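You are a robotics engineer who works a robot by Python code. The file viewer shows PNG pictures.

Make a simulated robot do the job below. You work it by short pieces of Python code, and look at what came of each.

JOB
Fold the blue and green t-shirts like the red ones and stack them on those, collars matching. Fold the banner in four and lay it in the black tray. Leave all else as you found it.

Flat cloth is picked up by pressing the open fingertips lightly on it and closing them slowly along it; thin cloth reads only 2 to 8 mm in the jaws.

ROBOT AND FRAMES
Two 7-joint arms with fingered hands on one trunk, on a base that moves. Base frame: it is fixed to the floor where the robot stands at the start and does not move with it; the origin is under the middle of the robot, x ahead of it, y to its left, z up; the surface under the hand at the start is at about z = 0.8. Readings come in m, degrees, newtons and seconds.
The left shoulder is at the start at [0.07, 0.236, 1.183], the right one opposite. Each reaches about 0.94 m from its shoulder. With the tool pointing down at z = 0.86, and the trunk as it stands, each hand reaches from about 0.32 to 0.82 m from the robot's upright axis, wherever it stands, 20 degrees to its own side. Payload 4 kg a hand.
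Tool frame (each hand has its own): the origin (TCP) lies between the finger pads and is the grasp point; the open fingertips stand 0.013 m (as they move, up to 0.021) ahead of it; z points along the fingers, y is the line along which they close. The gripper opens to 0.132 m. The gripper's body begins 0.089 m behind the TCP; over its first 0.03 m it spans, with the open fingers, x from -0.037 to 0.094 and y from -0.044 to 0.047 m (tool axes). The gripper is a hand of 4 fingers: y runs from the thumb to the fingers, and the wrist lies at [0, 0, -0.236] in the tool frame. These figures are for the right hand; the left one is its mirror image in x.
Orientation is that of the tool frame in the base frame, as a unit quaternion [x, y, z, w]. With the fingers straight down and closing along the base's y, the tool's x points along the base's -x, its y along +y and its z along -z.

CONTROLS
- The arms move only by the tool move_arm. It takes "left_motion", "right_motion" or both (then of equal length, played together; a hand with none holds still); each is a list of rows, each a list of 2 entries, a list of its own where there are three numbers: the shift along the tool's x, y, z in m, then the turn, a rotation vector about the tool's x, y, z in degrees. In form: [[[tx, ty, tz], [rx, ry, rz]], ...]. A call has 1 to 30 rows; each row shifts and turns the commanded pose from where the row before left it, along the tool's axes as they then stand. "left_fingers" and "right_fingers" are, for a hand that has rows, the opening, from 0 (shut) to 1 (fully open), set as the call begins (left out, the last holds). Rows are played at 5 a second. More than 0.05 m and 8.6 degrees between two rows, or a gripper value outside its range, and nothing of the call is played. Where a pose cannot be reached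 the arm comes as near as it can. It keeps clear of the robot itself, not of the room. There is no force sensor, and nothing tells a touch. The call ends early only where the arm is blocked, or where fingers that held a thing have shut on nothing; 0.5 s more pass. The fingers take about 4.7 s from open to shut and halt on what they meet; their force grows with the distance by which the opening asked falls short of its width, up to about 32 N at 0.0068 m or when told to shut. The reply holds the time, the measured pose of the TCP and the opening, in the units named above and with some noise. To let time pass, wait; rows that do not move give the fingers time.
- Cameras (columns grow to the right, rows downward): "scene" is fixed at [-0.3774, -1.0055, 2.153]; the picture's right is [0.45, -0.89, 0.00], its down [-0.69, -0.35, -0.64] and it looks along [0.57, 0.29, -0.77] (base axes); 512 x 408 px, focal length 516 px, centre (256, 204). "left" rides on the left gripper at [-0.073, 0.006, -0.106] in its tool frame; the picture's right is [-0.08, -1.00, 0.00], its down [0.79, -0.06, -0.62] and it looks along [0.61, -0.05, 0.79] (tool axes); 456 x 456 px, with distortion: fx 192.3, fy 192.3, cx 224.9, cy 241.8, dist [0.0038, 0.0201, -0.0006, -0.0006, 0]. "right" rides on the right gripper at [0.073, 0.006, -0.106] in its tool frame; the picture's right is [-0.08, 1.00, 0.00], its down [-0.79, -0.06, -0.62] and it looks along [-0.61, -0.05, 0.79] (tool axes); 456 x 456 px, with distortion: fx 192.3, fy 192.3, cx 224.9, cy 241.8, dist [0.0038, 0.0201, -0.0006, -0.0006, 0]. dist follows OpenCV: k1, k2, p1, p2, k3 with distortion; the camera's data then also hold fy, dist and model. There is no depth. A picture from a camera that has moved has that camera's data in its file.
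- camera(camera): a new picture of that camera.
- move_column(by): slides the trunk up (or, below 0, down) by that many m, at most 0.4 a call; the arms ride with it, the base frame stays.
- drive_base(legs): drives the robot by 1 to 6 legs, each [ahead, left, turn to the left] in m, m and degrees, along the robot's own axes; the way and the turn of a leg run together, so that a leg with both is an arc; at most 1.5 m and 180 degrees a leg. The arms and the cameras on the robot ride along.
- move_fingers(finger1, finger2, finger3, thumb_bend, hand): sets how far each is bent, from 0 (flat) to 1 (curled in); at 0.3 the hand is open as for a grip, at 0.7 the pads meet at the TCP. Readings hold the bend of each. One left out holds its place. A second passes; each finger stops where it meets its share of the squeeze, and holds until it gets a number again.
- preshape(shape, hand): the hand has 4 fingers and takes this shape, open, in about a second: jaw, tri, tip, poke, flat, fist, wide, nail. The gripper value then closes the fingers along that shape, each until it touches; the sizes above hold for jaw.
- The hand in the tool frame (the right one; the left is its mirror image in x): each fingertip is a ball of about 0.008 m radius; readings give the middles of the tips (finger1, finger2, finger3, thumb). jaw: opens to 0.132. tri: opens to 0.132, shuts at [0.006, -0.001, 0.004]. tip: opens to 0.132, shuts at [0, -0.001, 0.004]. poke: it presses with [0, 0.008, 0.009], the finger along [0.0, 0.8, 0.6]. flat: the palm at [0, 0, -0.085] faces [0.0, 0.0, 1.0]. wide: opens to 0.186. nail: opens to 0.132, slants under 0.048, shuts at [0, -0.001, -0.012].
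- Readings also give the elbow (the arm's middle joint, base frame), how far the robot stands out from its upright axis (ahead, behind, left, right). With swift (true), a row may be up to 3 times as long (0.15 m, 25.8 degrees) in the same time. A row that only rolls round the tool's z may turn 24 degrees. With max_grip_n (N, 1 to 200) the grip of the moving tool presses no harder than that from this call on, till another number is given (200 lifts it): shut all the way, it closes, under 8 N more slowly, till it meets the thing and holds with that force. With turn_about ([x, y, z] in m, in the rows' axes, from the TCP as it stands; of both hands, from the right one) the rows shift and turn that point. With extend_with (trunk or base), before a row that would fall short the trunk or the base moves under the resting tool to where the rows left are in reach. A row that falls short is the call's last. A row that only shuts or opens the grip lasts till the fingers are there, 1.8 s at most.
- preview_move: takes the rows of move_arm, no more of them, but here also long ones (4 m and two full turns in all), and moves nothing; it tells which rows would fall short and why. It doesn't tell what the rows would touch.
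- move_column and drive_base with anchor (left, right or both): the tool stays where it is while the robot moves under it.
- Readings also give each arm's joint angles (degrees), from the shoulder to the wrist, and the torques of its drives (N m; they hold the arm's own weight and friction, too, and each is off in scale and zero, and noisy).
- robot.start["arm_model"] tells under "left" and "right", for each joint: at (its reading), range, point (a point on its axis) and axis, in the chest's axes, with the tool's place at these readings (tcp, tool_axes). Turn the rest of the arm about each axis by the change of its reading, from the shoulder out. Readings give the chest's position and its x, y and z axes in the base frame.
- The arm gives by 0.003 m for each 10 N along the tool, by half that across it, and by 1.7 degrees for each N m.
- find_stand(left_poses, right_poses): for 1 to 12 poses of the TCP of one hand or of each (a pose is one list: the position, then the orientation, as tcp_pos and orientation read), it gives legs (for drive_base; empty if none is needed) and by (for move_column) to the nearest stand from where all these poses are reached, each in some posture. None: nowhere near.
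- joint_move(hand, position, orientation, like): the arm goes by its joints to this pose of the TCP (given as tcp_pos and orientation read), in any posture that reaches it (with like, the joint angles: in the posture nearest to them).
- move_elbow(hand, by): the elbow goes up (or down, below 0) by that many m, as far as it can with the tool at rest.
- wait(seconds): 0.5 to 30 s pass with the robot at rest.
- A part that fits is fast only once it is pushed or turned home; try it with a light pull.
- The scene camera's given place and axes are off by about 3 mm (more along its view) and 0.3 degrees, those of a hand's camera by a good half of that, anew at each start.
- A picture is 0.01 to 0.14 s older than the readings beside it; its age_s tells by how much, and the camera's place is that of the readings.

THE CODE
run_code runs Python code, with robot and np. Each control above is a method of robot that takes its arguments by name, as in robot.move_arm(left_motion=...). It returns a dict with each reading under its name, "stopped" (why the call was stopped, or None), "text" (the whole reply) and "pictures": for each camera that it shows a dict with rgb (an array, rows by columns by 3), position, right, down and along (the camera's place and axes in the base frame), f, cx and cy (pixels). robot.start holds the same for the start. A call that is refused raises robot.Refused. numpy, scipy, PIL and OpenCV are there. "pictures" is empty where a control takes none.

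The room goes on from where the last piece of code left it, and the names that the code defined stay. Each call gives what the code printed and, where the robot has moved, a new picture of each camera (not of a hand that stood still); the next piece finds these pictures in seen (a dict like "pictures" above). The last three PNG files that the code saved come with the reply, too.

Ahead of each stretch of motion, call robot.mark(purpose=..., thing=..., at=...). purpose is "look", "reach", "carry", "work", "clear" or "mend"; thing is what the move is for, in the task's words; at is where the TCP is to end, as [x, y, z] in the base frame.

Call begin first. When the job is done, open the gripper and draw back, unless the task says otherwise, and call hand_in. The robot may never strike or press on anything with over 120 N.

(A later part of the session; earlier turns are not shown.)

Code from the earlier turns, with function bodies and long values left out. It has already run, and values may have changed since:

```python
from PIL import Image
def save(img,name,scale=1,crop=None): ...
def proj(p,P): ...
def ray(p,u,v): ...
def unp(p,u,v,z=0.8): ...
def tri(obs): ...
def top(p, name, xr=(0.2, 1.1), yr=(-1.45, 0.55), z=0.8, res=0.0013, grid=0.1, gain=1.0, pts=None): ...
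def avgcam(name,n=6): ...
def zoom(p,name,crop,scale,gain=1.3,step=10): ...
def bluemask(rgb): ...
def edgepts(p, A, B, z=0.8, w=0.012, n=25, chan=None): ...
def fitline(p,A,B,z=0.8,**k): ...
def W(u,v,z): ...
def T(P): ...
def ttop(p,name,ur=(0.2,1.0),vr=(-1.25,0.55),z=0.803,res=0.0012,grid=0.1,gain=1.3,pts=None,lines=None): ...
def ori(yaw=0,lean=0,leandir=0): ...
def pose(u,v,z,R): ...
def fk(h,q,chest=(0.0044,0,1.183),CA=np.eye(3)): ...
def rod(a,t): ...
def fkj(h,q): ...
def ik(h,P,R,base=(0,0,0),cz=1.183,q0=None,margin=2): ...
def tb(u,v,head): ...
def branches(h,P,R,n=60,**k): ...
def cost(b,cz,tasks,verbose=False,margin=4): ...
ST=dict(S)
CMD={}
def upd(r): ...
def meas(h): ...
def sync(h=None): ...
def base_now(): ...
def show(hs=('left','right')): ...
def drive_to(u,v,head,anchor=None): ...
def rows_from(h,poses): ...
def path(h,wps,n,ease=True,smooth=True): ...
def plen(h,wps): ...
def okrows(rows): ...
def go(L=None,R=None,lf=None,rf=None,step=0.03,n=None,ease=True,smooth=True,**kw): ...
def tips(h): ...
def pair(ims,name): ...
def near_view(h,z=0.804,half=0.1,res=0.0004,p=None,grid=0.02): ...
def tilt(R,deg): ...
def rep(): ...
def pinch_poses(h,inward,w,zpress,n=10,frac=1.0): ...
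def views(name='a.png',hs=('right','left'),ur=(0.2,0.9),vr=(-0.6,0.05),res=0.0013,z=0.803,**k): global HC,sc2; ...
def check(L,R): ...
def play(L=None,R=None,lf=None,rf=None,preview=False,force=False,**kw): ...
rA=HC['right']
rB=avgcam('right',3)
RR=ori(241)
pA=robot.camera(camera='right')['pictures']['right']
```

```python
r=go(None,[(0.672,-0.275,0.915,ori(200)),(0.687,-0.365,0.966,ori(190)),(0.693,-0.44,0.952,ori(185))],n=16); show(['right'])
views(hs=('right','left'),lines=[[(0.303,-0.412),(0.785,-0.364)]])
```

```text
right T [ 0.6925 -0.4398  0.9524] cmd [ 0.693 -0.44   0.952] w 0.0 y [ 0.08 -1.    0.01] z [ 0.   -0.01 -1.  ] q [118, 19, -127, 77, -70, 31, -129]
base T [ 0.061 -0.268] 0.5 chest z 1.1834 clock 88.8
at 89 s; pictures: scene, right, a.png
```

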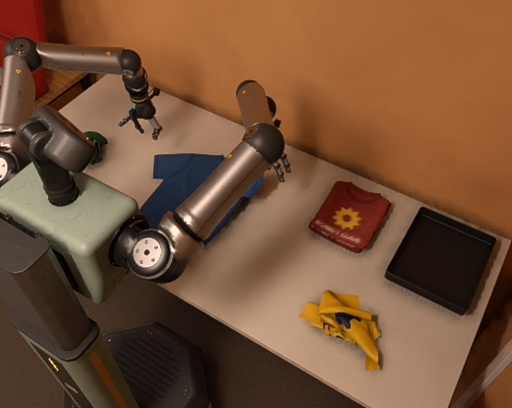

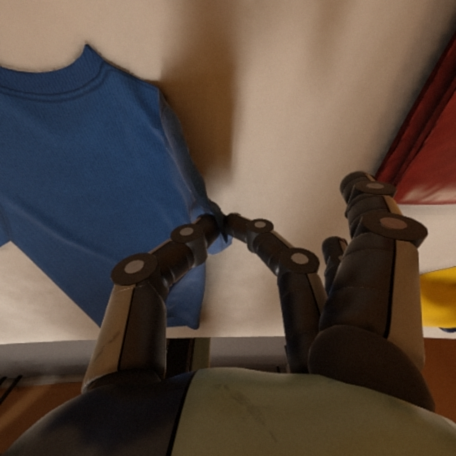

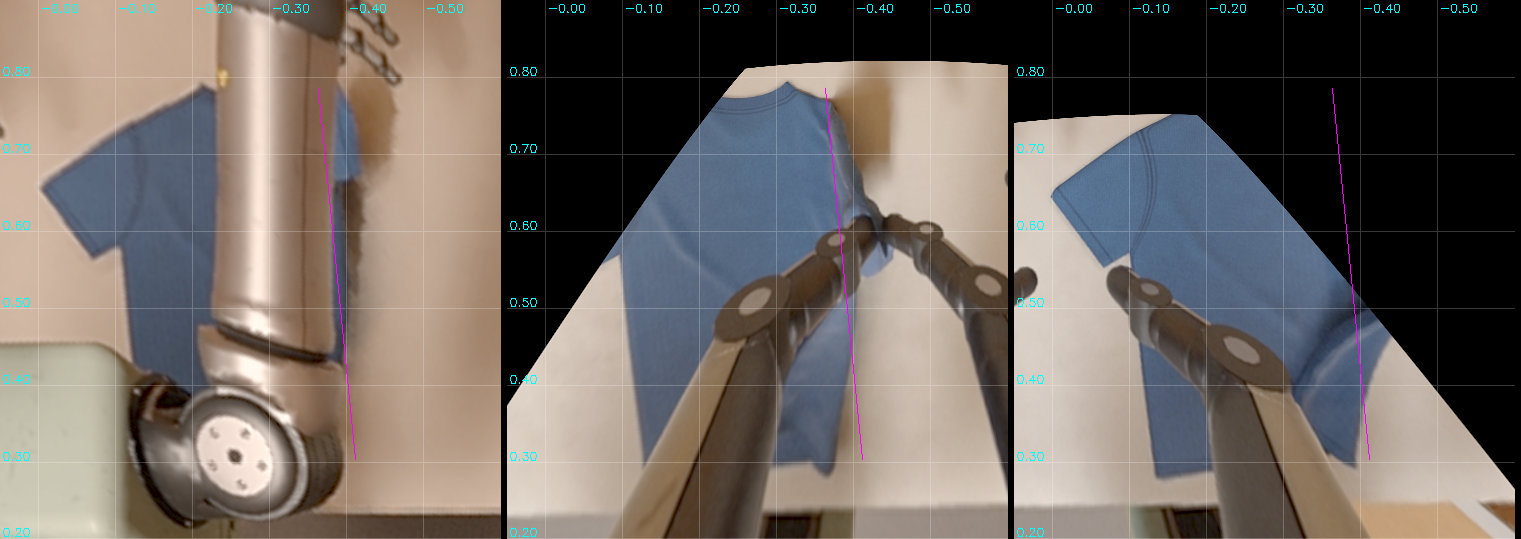

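```python
robot.mark(purpose='work',thing='blue t-shirt',at=list(map(float,W(0.668,-0.225,0.832))))
r=go(None,[(0.687,-0.375,0.958,ori(185)),(0.679,-0.30,0.93,ori(180)),(0.672,-0.25,0.88,ori(178)),(0.668,-0.228,0.835,ori(176))],n=18); show(['right'])
views(hs=('right','left'),lines=[[(0.303,-0.412),(0.785,-0.364)]])
```

```text
right T [ 0.6688 -0.2277  0.8344] cmd [ 0.668 -0.228  0.835] w 0.0 y [-0.07 -1.    0.01] z [ 0.   -0.01 -1.  ] q [101, -7, -122, 60, -66, 25, -106]
base T [ 0.061 -0.268] 0.5 chest z 1.1832 clock 93.1
at 93 s; pictures: scene, right, a.png
```

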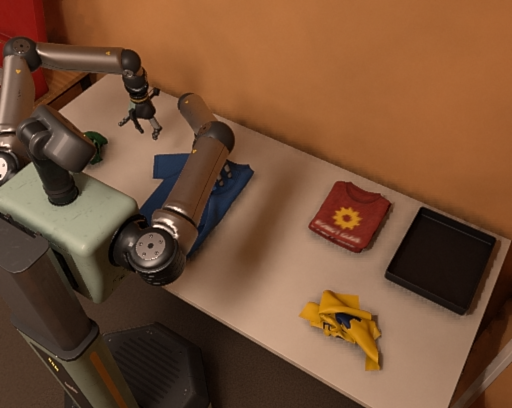

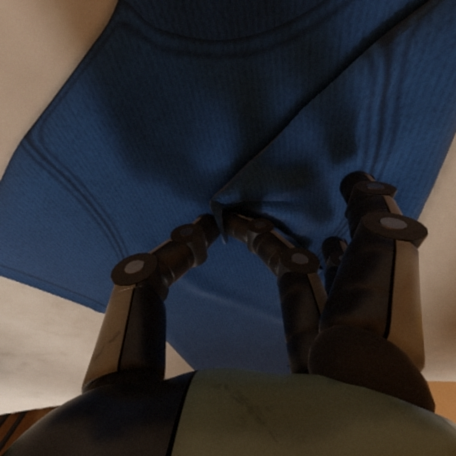

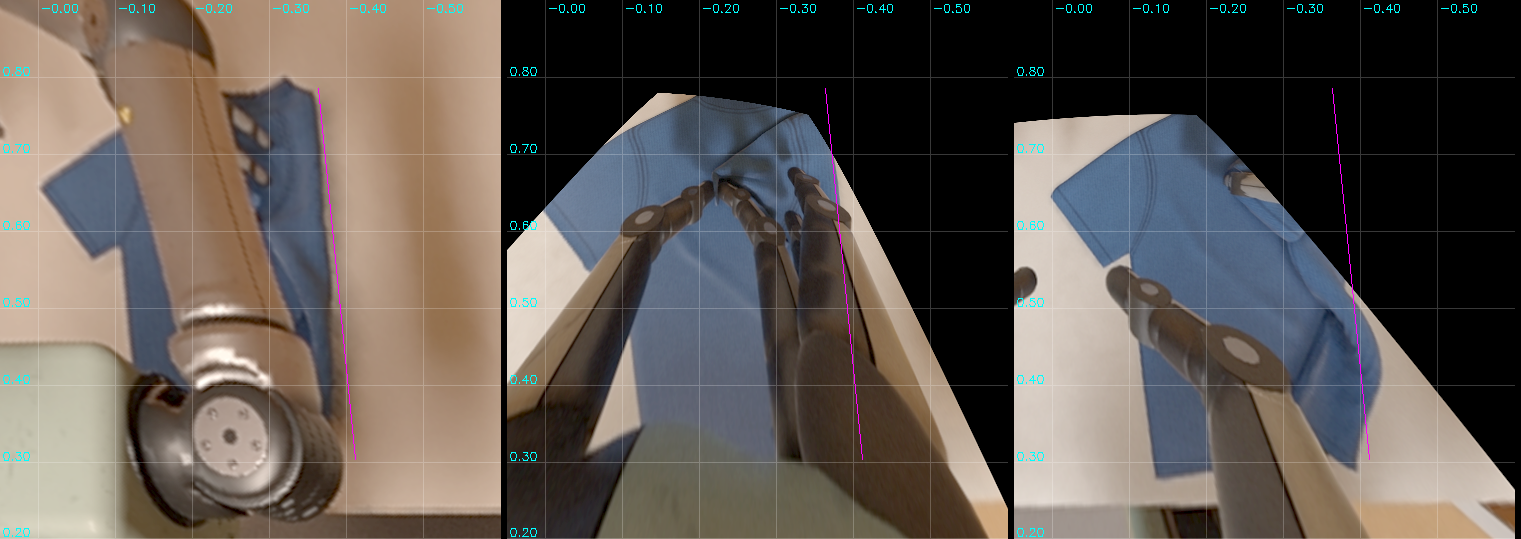

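```python
robot.mark(purpose='clear',thing='blue t-shirt',at=list(map(float,W(0.64,-0.25,0.96))))
r=go(None,[(0.668,-0.22,0.83,ori(176))],n=2)
r=go(None,[(0.668,-0.205,0.832,ori(176))],n=6,rf=0.04,ease=False)
r=go(None,[(0.668,-0.20,0.87),(0.64,-0.25,0.96,ori(180))],n=7); show(['right'])
views(hs=('right','left'),lines=[[(0.303,-0.412),(0.785,-0.364)]])
Image.fromarray(zoom(HC['right'],None,(100,30,400,380),3,gain=2.0,step=20)).save('b.png')
```

```text
right T [ 0.6397 -0.2491  0.9593] cmd [ 0.64 -0.25  0.96] w 0.0392 y [-0. -1.  0.] z [ 0. -0. -1.] q [117, 0, -118, 76, -70, 33, -104]
base T [ 0.061 -0.268] 0.5 chest z 1.1831 clock 97.9
at 98 s; pictures: scene, right, a.png, b.png
```

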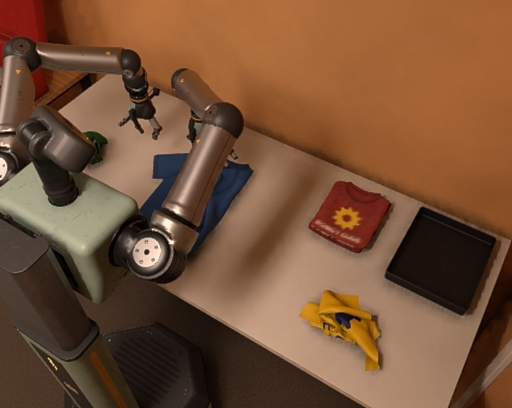

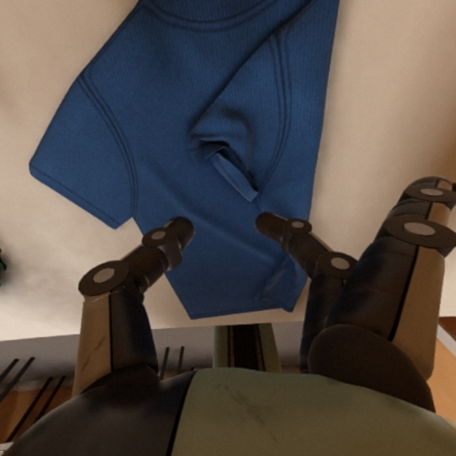

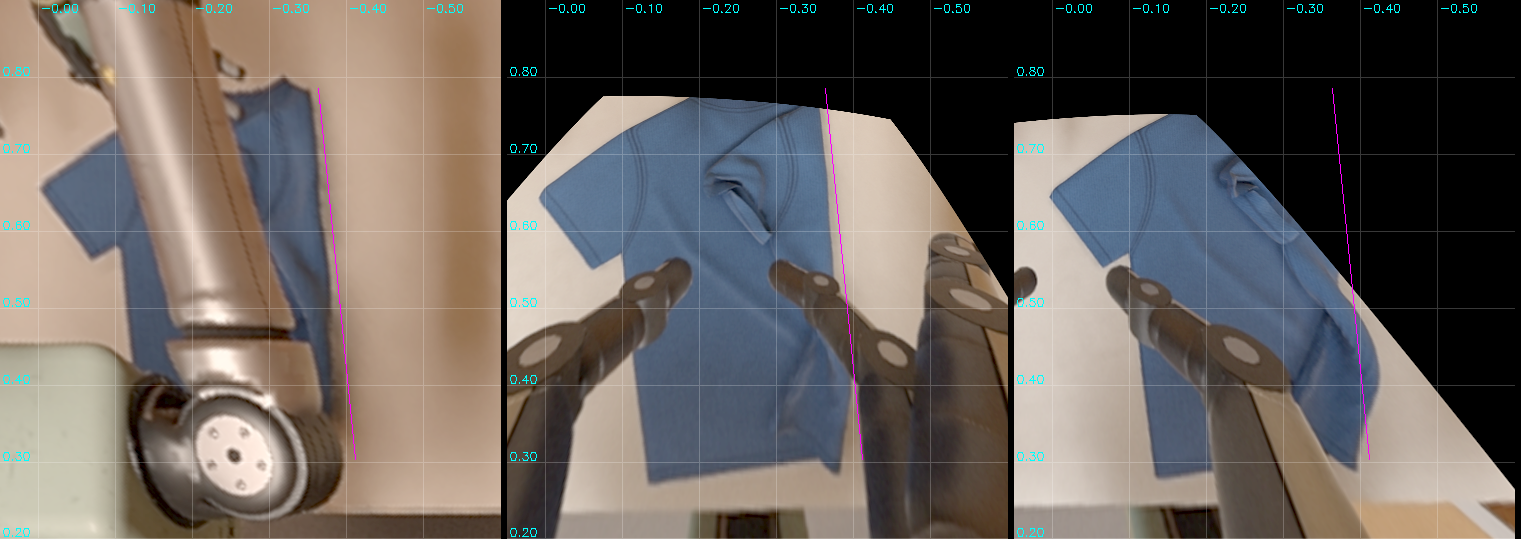

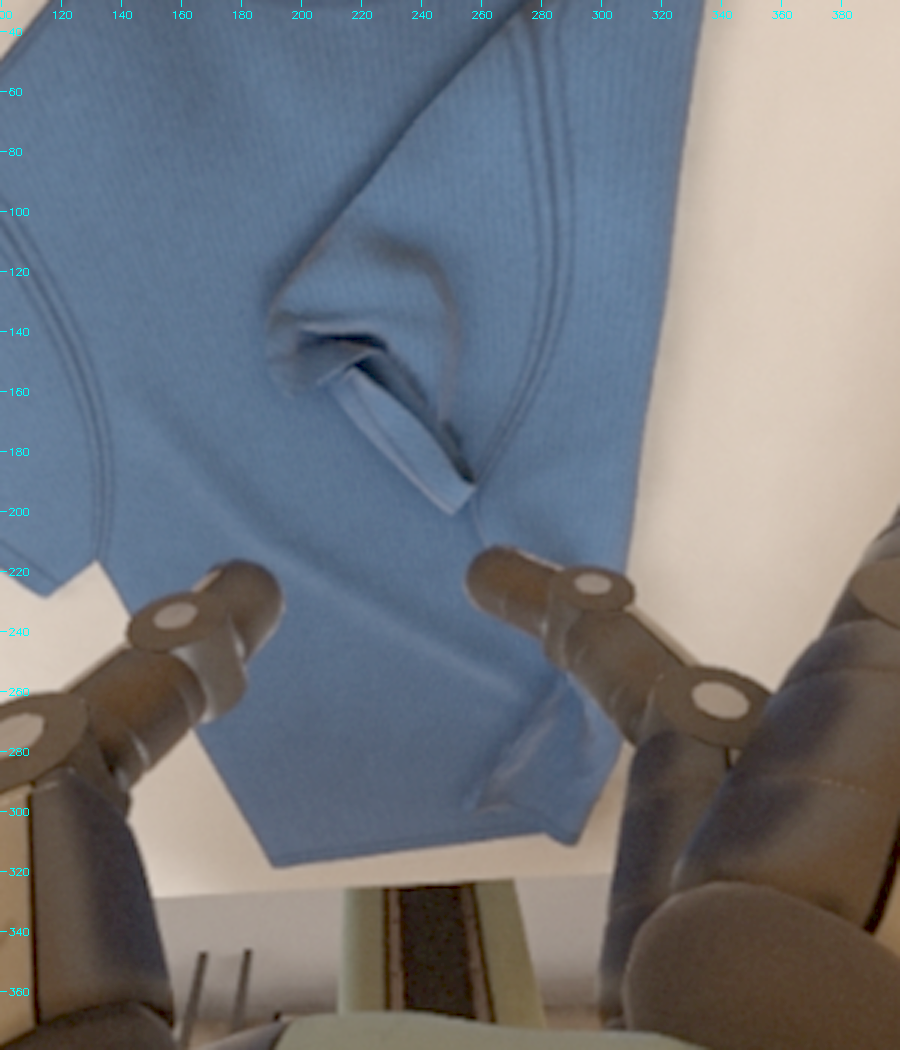

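```python
robot.mark(purpose='reach',thing='blue t-shirt',at=list(map(float,W(0.31,-0.16,0.815))))
rA=HC['right']; lA=HC['left']
r=go(None,[(0.46,-0.30,0.90,ori(180))],n=9); show(['right'])
rB=avgcam('right',3)
pair([zoom(rB,None,(180,0,456,300),2.8,gain=2.2,step=20),zoom(lA,None,(330,130,456,340),4,gain=2.2,step=20)],'a.png')
ttop(rB,'b.png',ur=(0.25,0.58),vr=(-0.45,-0.1),res=0.0005,grid=0.02,z=0.812,gain=2.2)
```

```text
right T [ 0.4594 -0.2984  0.8985] cmd [ 0.46 -0.3   0.9 ] w 0.0392 y [-0. -1.  0.] z [ 0.01 -0.   -1.  ] q [114, 16, -110, 122, -67, 12, -74]
base T [ 0.061 -0.268] 0.5 chest z 1.1829 clock 100.1
at 100 s; pictures: scene, right, a.png, b.png
```

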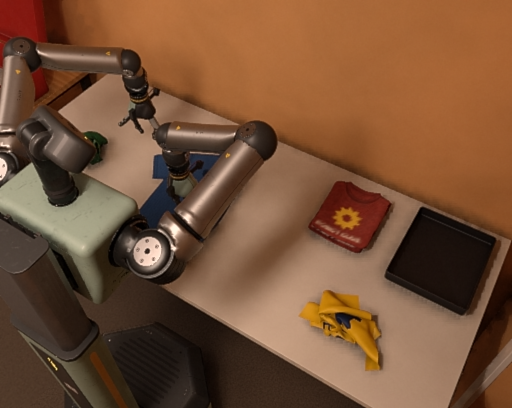

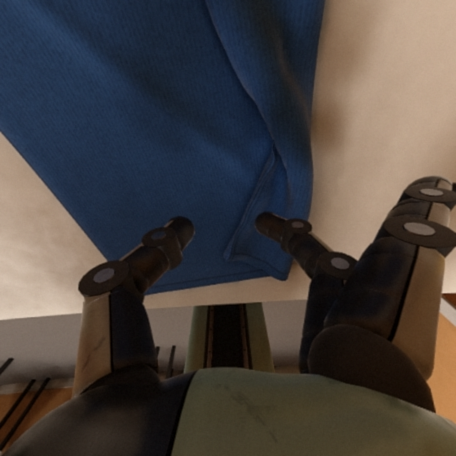

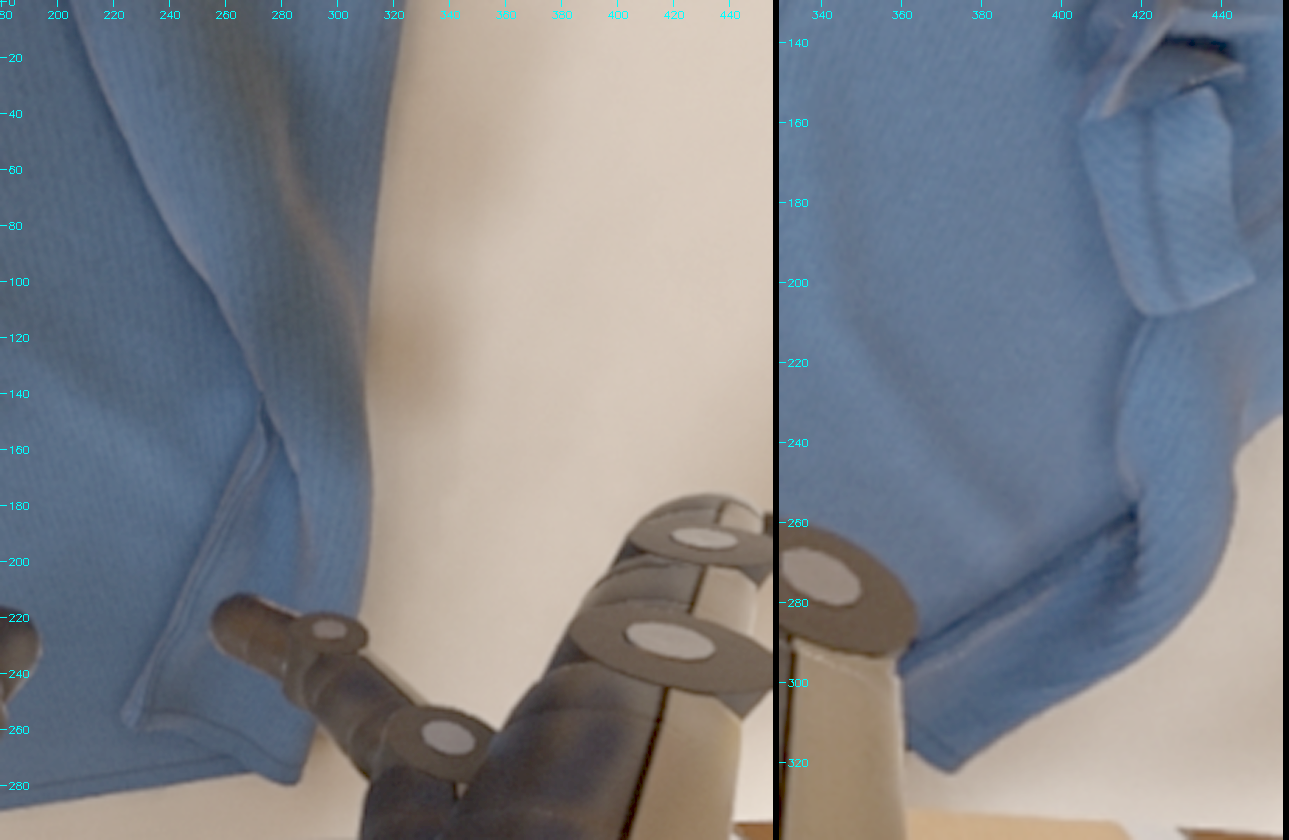

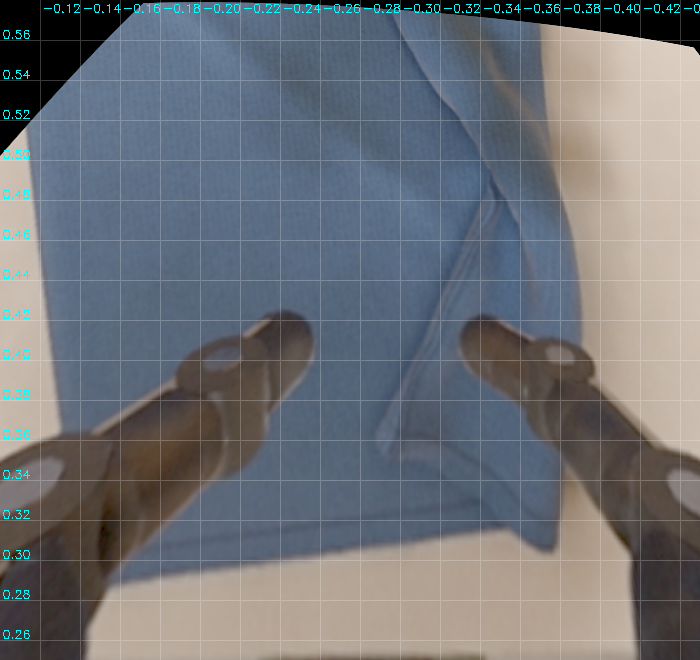

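```python
Lw=[(0.6415,-0.0405,0.845,tilt(ori(-9),-1))]; Rw=[(0.36,-0.20,0.875,ori(215)),(0.308,-0.158,0.845,tilt(ori(231),-1.5))]
ok=go(Lw,Rw,preview=True)
for p in [(0.308,-0.158,0.812,ori(231)),(0.325,-0.20,0.85,ori(185)),(0.33,-0.233,0.826,ori(139))]:
    q,e,ea,_=ik('right',W(*p[:3]),p[3],base_now(),ST['chest position'][2],margin=1);print(q.round(0),round(e,4),round(ea,1))
if ok:
    r=go(Lw,Rw,lf=0.04,rf=0.038,step=0.025); show()
    pair([near_view('left',half=0.09),near_view('right',half=0.09)],'a.png')
```

```text
PREVIEW ok
[  92.  -14. -102.  115.  -77.   -3. -102.] 0.0 0.0
[ 100.   -6. -101.  124.  -75.    2.  -55.] 0.0 0.0
[  95.   -1. -103.  127.  -76.   -3.  -11.] 0.0 0.0
left T [ 0.6424 -0.0408  0.8447] cmd [ 0.6415 -0.0405  0.845 ] w 0.0403 y [0.16 0.99 0.01] z [ 0.    0.01 -1.  ] q [109, 30, -126, 90, -65, 16, -131]
right T [ 0.308  -0.1574  0.8419] cmd [ 0.308 -0.158  0.845] w 0.0378 y [ 0.78 -0.63  0.03] z [ 0.02 -0.02 -1.  ] q [111, -18, -106, 119, -63, 7, -95]
base T [ 0.061 -0.268] 0.5 chest z 1.1827 clock 102.9
at 103 s; pictures: scene, right, left, a.png
```

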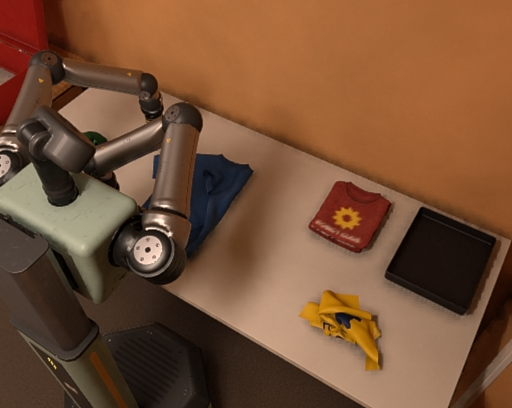

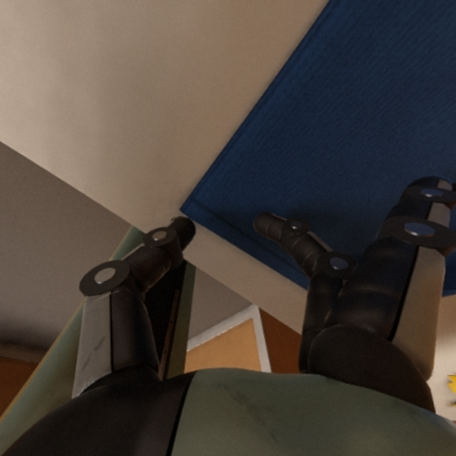

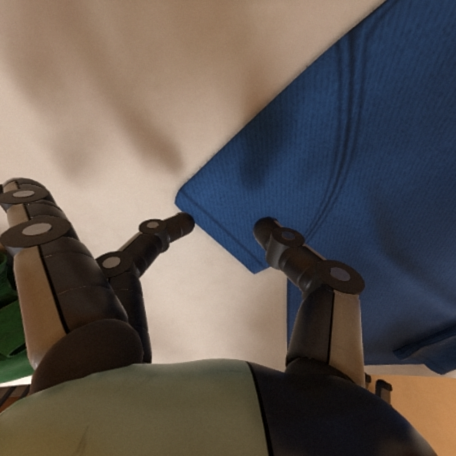

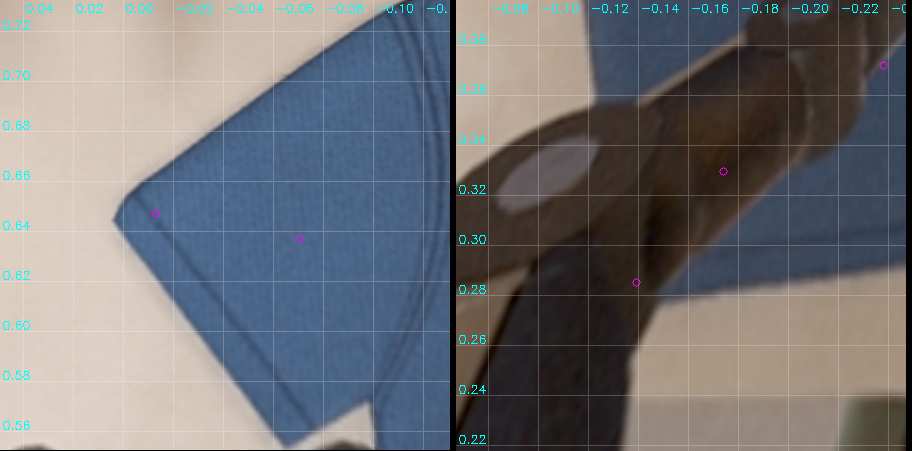

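```python
def near2(hs=('left','right'),half=0.09,z=0.804,name='a.png',res=0.0004):
    global HC
    HC={h:avgcam(h,2) for h in hs}
    pair([near_view(h,z=z,half=half,p=HC[h],res=res) for h in hs],name)
near2()
print(T(unp(HC['right'],179.5,209.5,0.804)),T(unp(HC['left'],174.5,203,0.804)))
```

```text
[ 0.27885719 -0.13493453  0.804     ] [0.64500682 0.00279594 0.804     ]
at 103 s; pictures: a.png
```

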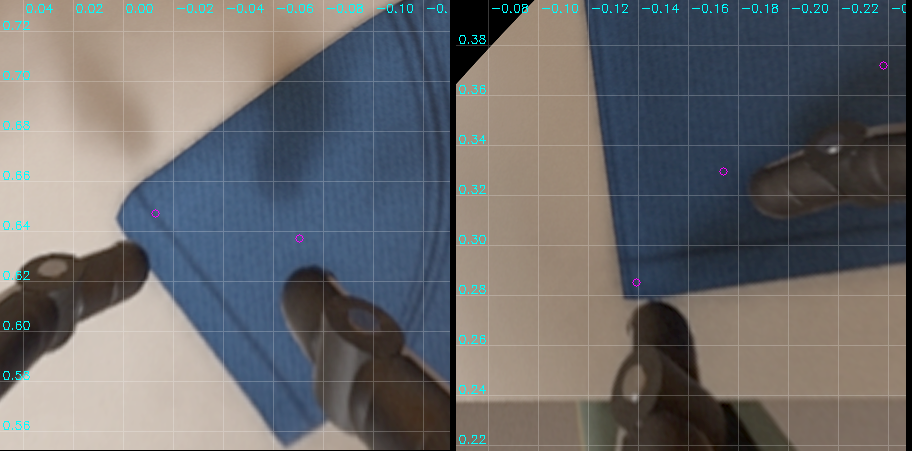

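```python
r=go([(0.6415,-0.039,0.8135)],[(0.311,-0.161,0.8135)],n=6); rep()
```

```text
left dz 0.3 z 0.8135 w 0.0403 tipz [-0.0122  0.0054 -0.0101  0.0036] tq [25.26, 0.99, 8.75, -3.22, -0.09, -0.39, 0.1]
right dz 2.5 z 0.8135 w 0.0389 tipz [-0.0123  0.0047 -0.0116  0.0034] tq [12.45, 3.56, 2.63, -1.39, -0.21, -0.65, -0.03]
at 105 s; pictures: scene, right, left
```

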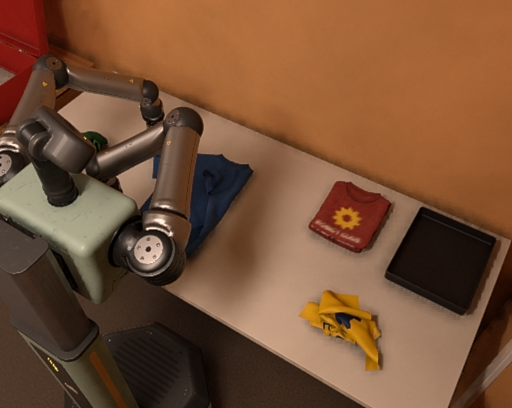

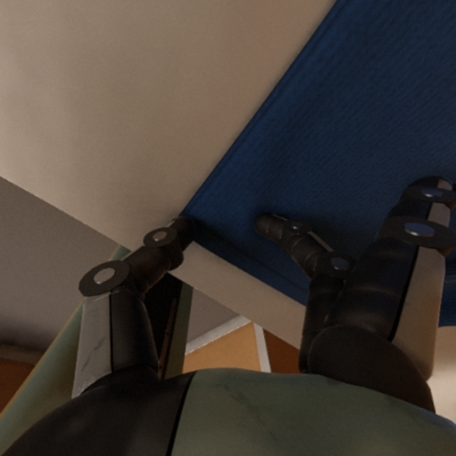

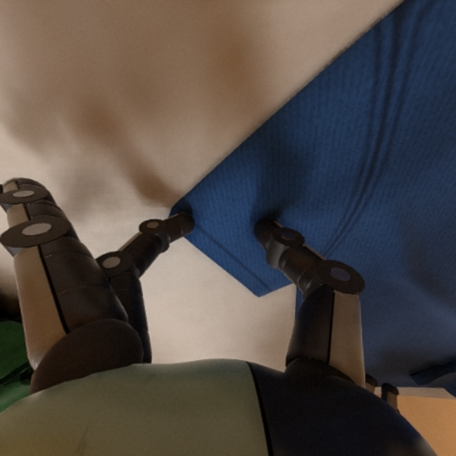

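```python
r=go([(0.6415,-0.039,0.810)],[(0.311,-0.161,0.813)],n=1); rep()
dzl=meas('left')[0][2]-CMD['left'][0][2]
zl=0.810 if dzl>0.002 else 0.8085
r=play(pinch_poses('left',(-0.156,-0.988),0.04,zl,n=9,frac=0.9),pinch_poses('right',(0.78,-0.63),0.039,0.813,n=9,frac=0.8),lf=0,rf=0,max_grip_n=12); rep(); show()
print(ST['left_fingertips'],ST['right_fingertips'])
def grips(name='a.png',hs=('left','right')):
    global HC
    HC={h:avgcam(h,2) for h in hs}
    pair([zoom(HC[h],None,(130,130,320,310),3.5,gain=2.2,step=20) for h in hs],name)
grips()
```

```text
left dz 3.0 z 0.8100 w 0.0407 tipz [-0.0122  0.0054 -0.0101  0.0033] tq [22.34, 1.07, 7.47, -2.69, 0.12, -0.44, 0.13]
right dz 2.9 z 0.8130 w 0.0385 tipz [-0.0123  0.0044 -0.0116  0.0034] tq [11.5, 3.69, 1.87, -1.22, -0.25, -0.46, -0.04]
left dz 4.0 z 0.8100 w 0.0 tipz [-0.0122  0.0058 -0.0101  0.0039] tq [21.16, 0.95, 7.23, -1.92, 0.06, -0.24, 0.12]
right dz 3.1 z 0.8130 w 0.0047 tipz [-0.0123  0.0049 -0.0116  0.0045] tq [11.9, 3.11, 0.9, -0.86, -1.02, -0.29, -0.05]
left T [ 0.6409 -0.0547  0.814 ] cmd [ 0.639 -0.055  0.81 ] w 0.0 y [0.16 0.99 0.01] z [ 0.01  0.01 -1.  ] q [105, 28, -126, 88, -62, 13, -130]
right T [ 0.3203 -0.1667  0.8161] cmd [ 0.3219 -0.1698  0.813 ] w 0.0047 y [ 0.78 -0.63  0.02] z [ 0.01 -0.01 -1.  ] q [108, -17, -111, 118, -60, 3, -98]
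base T [ 0.061 -0.268] 0.5 chest z 1.1829 clock 108.1
[[-0.0229, 0.1023, -0.0122], [0.0002, 0.0059, 0.0058], [0.0239, 0.1, -0.0101], [-0.0007, -0.0101, 0.0039]] [[0.0223, 0.1019, -0.0123], [0.0, 0.004, 0.0049], [-0.0227, 0.101, -0.0116], [-0.0005, -0.0175, 0.0045]]
at 109 s; pictures: scene, right, left, a.png
```

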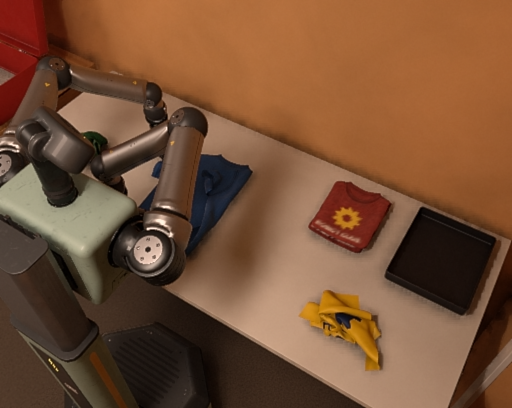

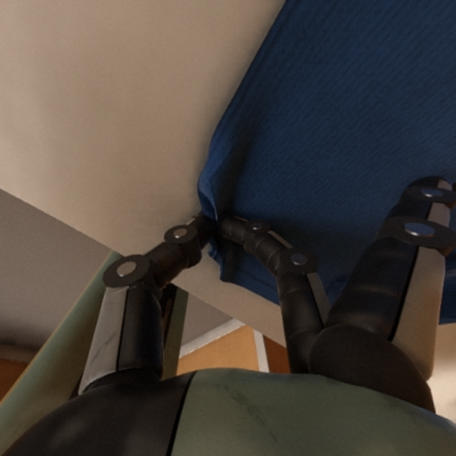

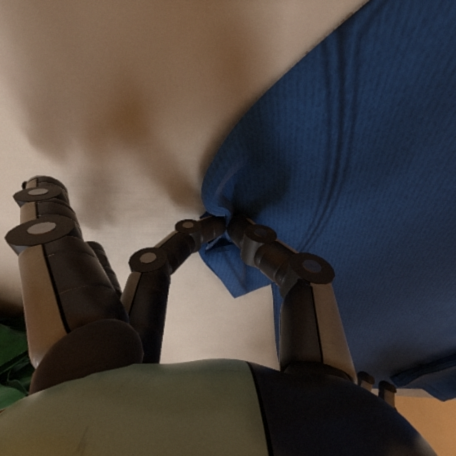

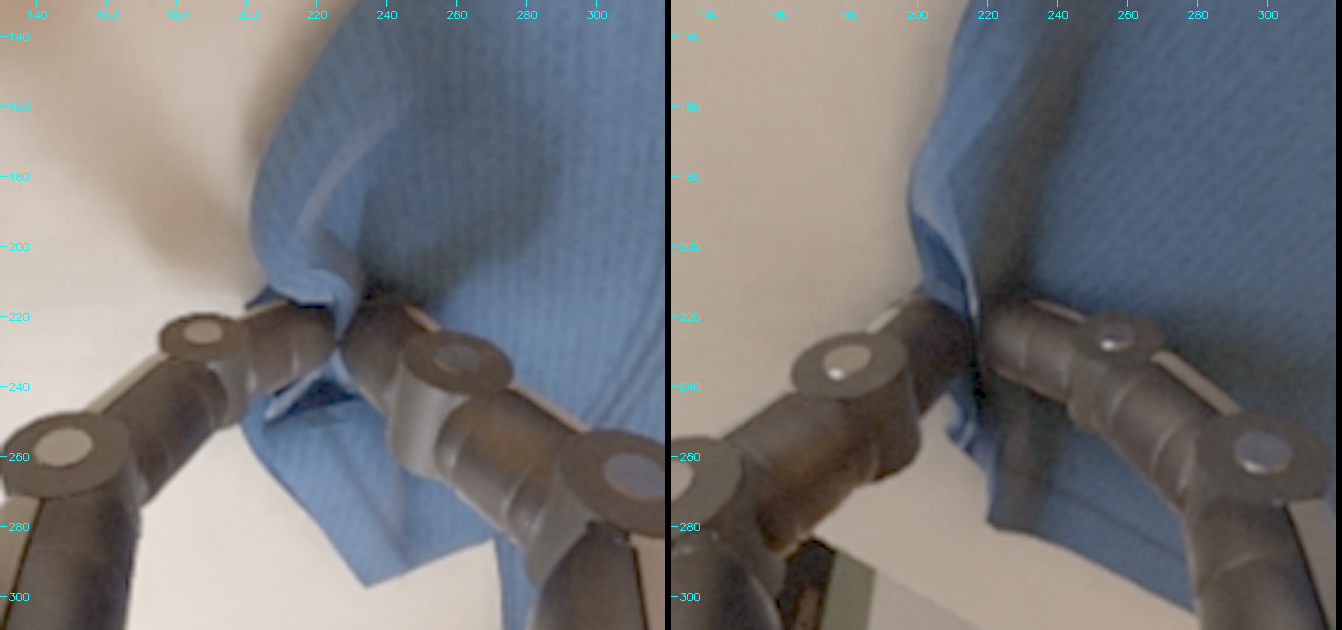

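```python
robot.mark(purpose='work',thing='blue t-shirt',at=list(map(float,W(0.656,-0.285,0.835))))
r=go([(0.639,-0.060,0.838)],[(0.322,-0.173,0.827,ori(226))],n=5); show(); grips()
```

```text
left T [ 0.6408 -0.0594  0.8377] cmd [ 0.639 -0.06   0.838] w 0.0 y [0.16 0.99 0.01] z [ 0.    0.01 -1.  ] q [108, 28, -124, 90, -65, 15, -129]
right T [ 0.322  -0.1721  0.824 ] cmd [ 0.322 -0.173  0.827] w 0.0 y [ 0.72 -0.69  0.01] z [ 0.   -0.01 -1.  ] q [108, -15, -110, 119, -61, 4, -93]
base T [ 0.061 -0.268] 0.5 chest z 1.1826 clock 110.0
at 110 s; pictures: scene, right, left, a.png
```

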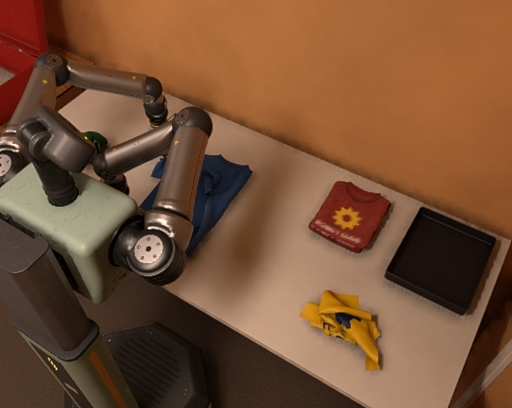

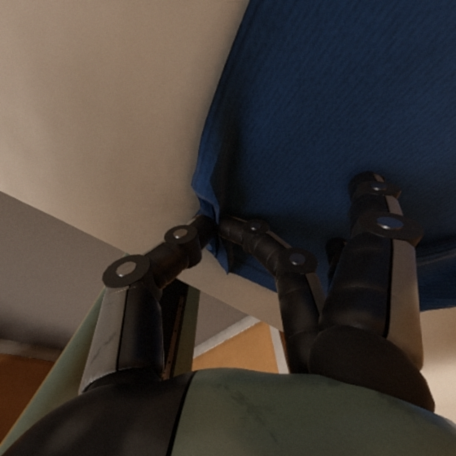

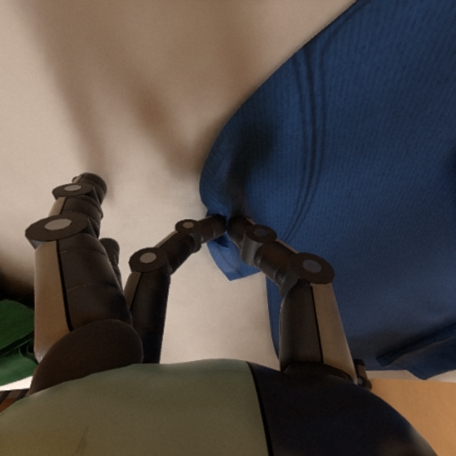

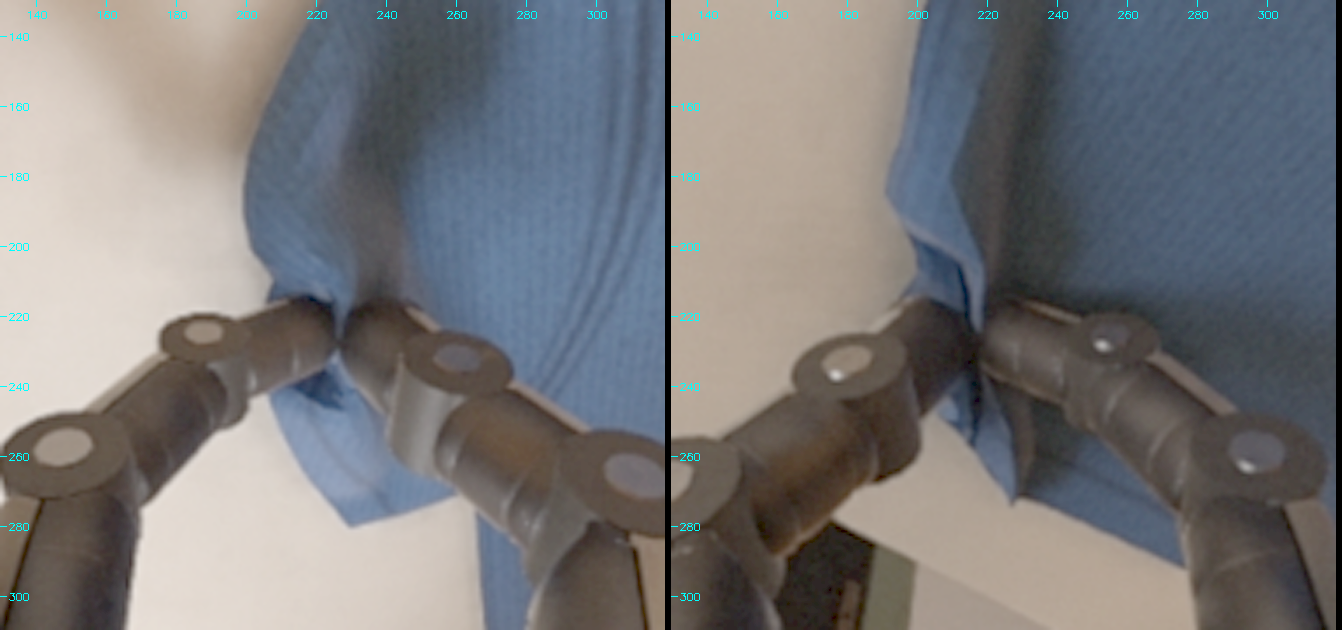

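```python
r=go([(0.642,-0.092,0.885,ori(-3)),(0.646,-0.165,0.915,ori(5)),(0.652,-0.24,0.893,ori(13)),(0.656,-0.282,0.84,ori(19))],
     [(0.323,-0.186,0.841,ori(205)),(0.324,-0.205,0.847,ori(183)),(0.325,-0.226,0.84,ori(160)),(0.326,-0.238,0.83,ori(142))],n=20); show()
views(hs=('left','right'),lines=[[(0.285,-0.205),(0.76,-0.163)]])
```

```text
left T [ 0.6574 -0.2821  0.8402] cmd [ 0.656 -0.282  0.84 ] w 0.0 y [-0.32  0.95  0.  ] z [-0.  0. -1.] q [100, -2, -115, 65, -71, 19, -94]
right T [ 0.3264 -0.2371  0.8271] cmd [ 0.326 -0.238  0.83 ] w 0.0 y [-0.61 -0.79  0.  ] z [ 0. -0. -1.] q [102, -4, -108, 129, -69, -2, -11]
base T [ 0.061 -0.268] 0.5 chest z 1.1838 clock 115.2
at 115 s; pictures: scene, right, left, a.png
```

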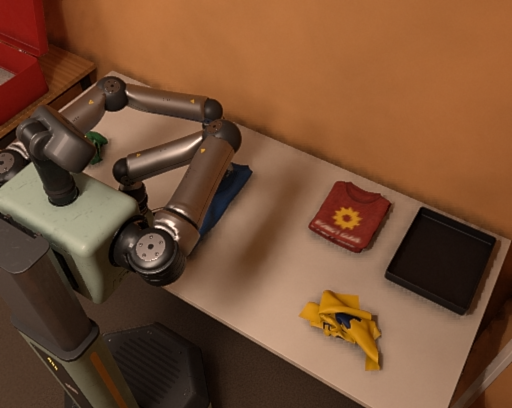

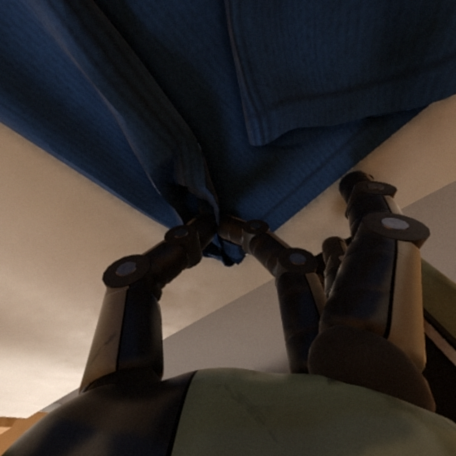

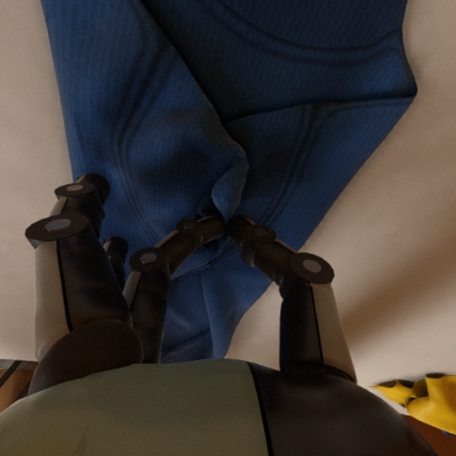

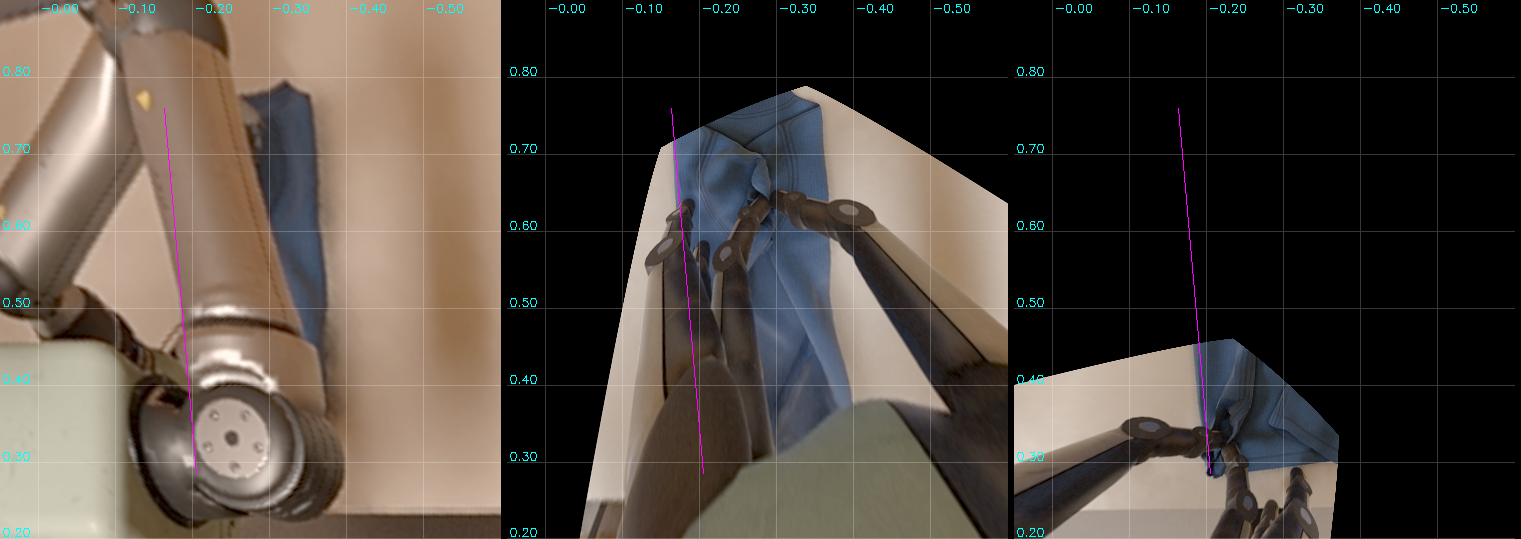

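```python
robot.mark(purpose='clear',thing='blue t-shirt',at=list(map(float,W(0.66,-0.33,0.9))))
r=go([(0.657,-0.288,0.833)],[(0.324,-0.242,0.828)],n=6,lf=0.035,rf=0.035,ease=False)
r=go([(0.662,-0.335,0.834),(0.666,-0.36,0.85)],[(0.308,-0.275,0.827),(0.305,-0.295,0.845)],n=7); show()
views(hs=('left','right'),lines=[[(0.285,-0.205),(0.76,-0.163)]])
```

```text
left T [ 0.6665 -0.3602  0.8502] cmd [ 0.666 -0.36   0.85 ] w 0.0371 y [-0.32  0.95  0.  ] z [-0.  0. -1.] q [99, -19, -120, 43, -73, 29, -97]
right T [ 0.305  -0.2942  0.8424] cmd [ 0.305 -0.295  0.845] w 0.0353 y [-0.61 -0.79  0.  ] z [ 0. -0. -1.] q [105, 3, -107, 142, -68, -3, -5]
base T [ 0.061 -0.268] 0.5 chest z 1.1825 clock 120.0
at 120 s; pictures: scene, right, left, a.png
```

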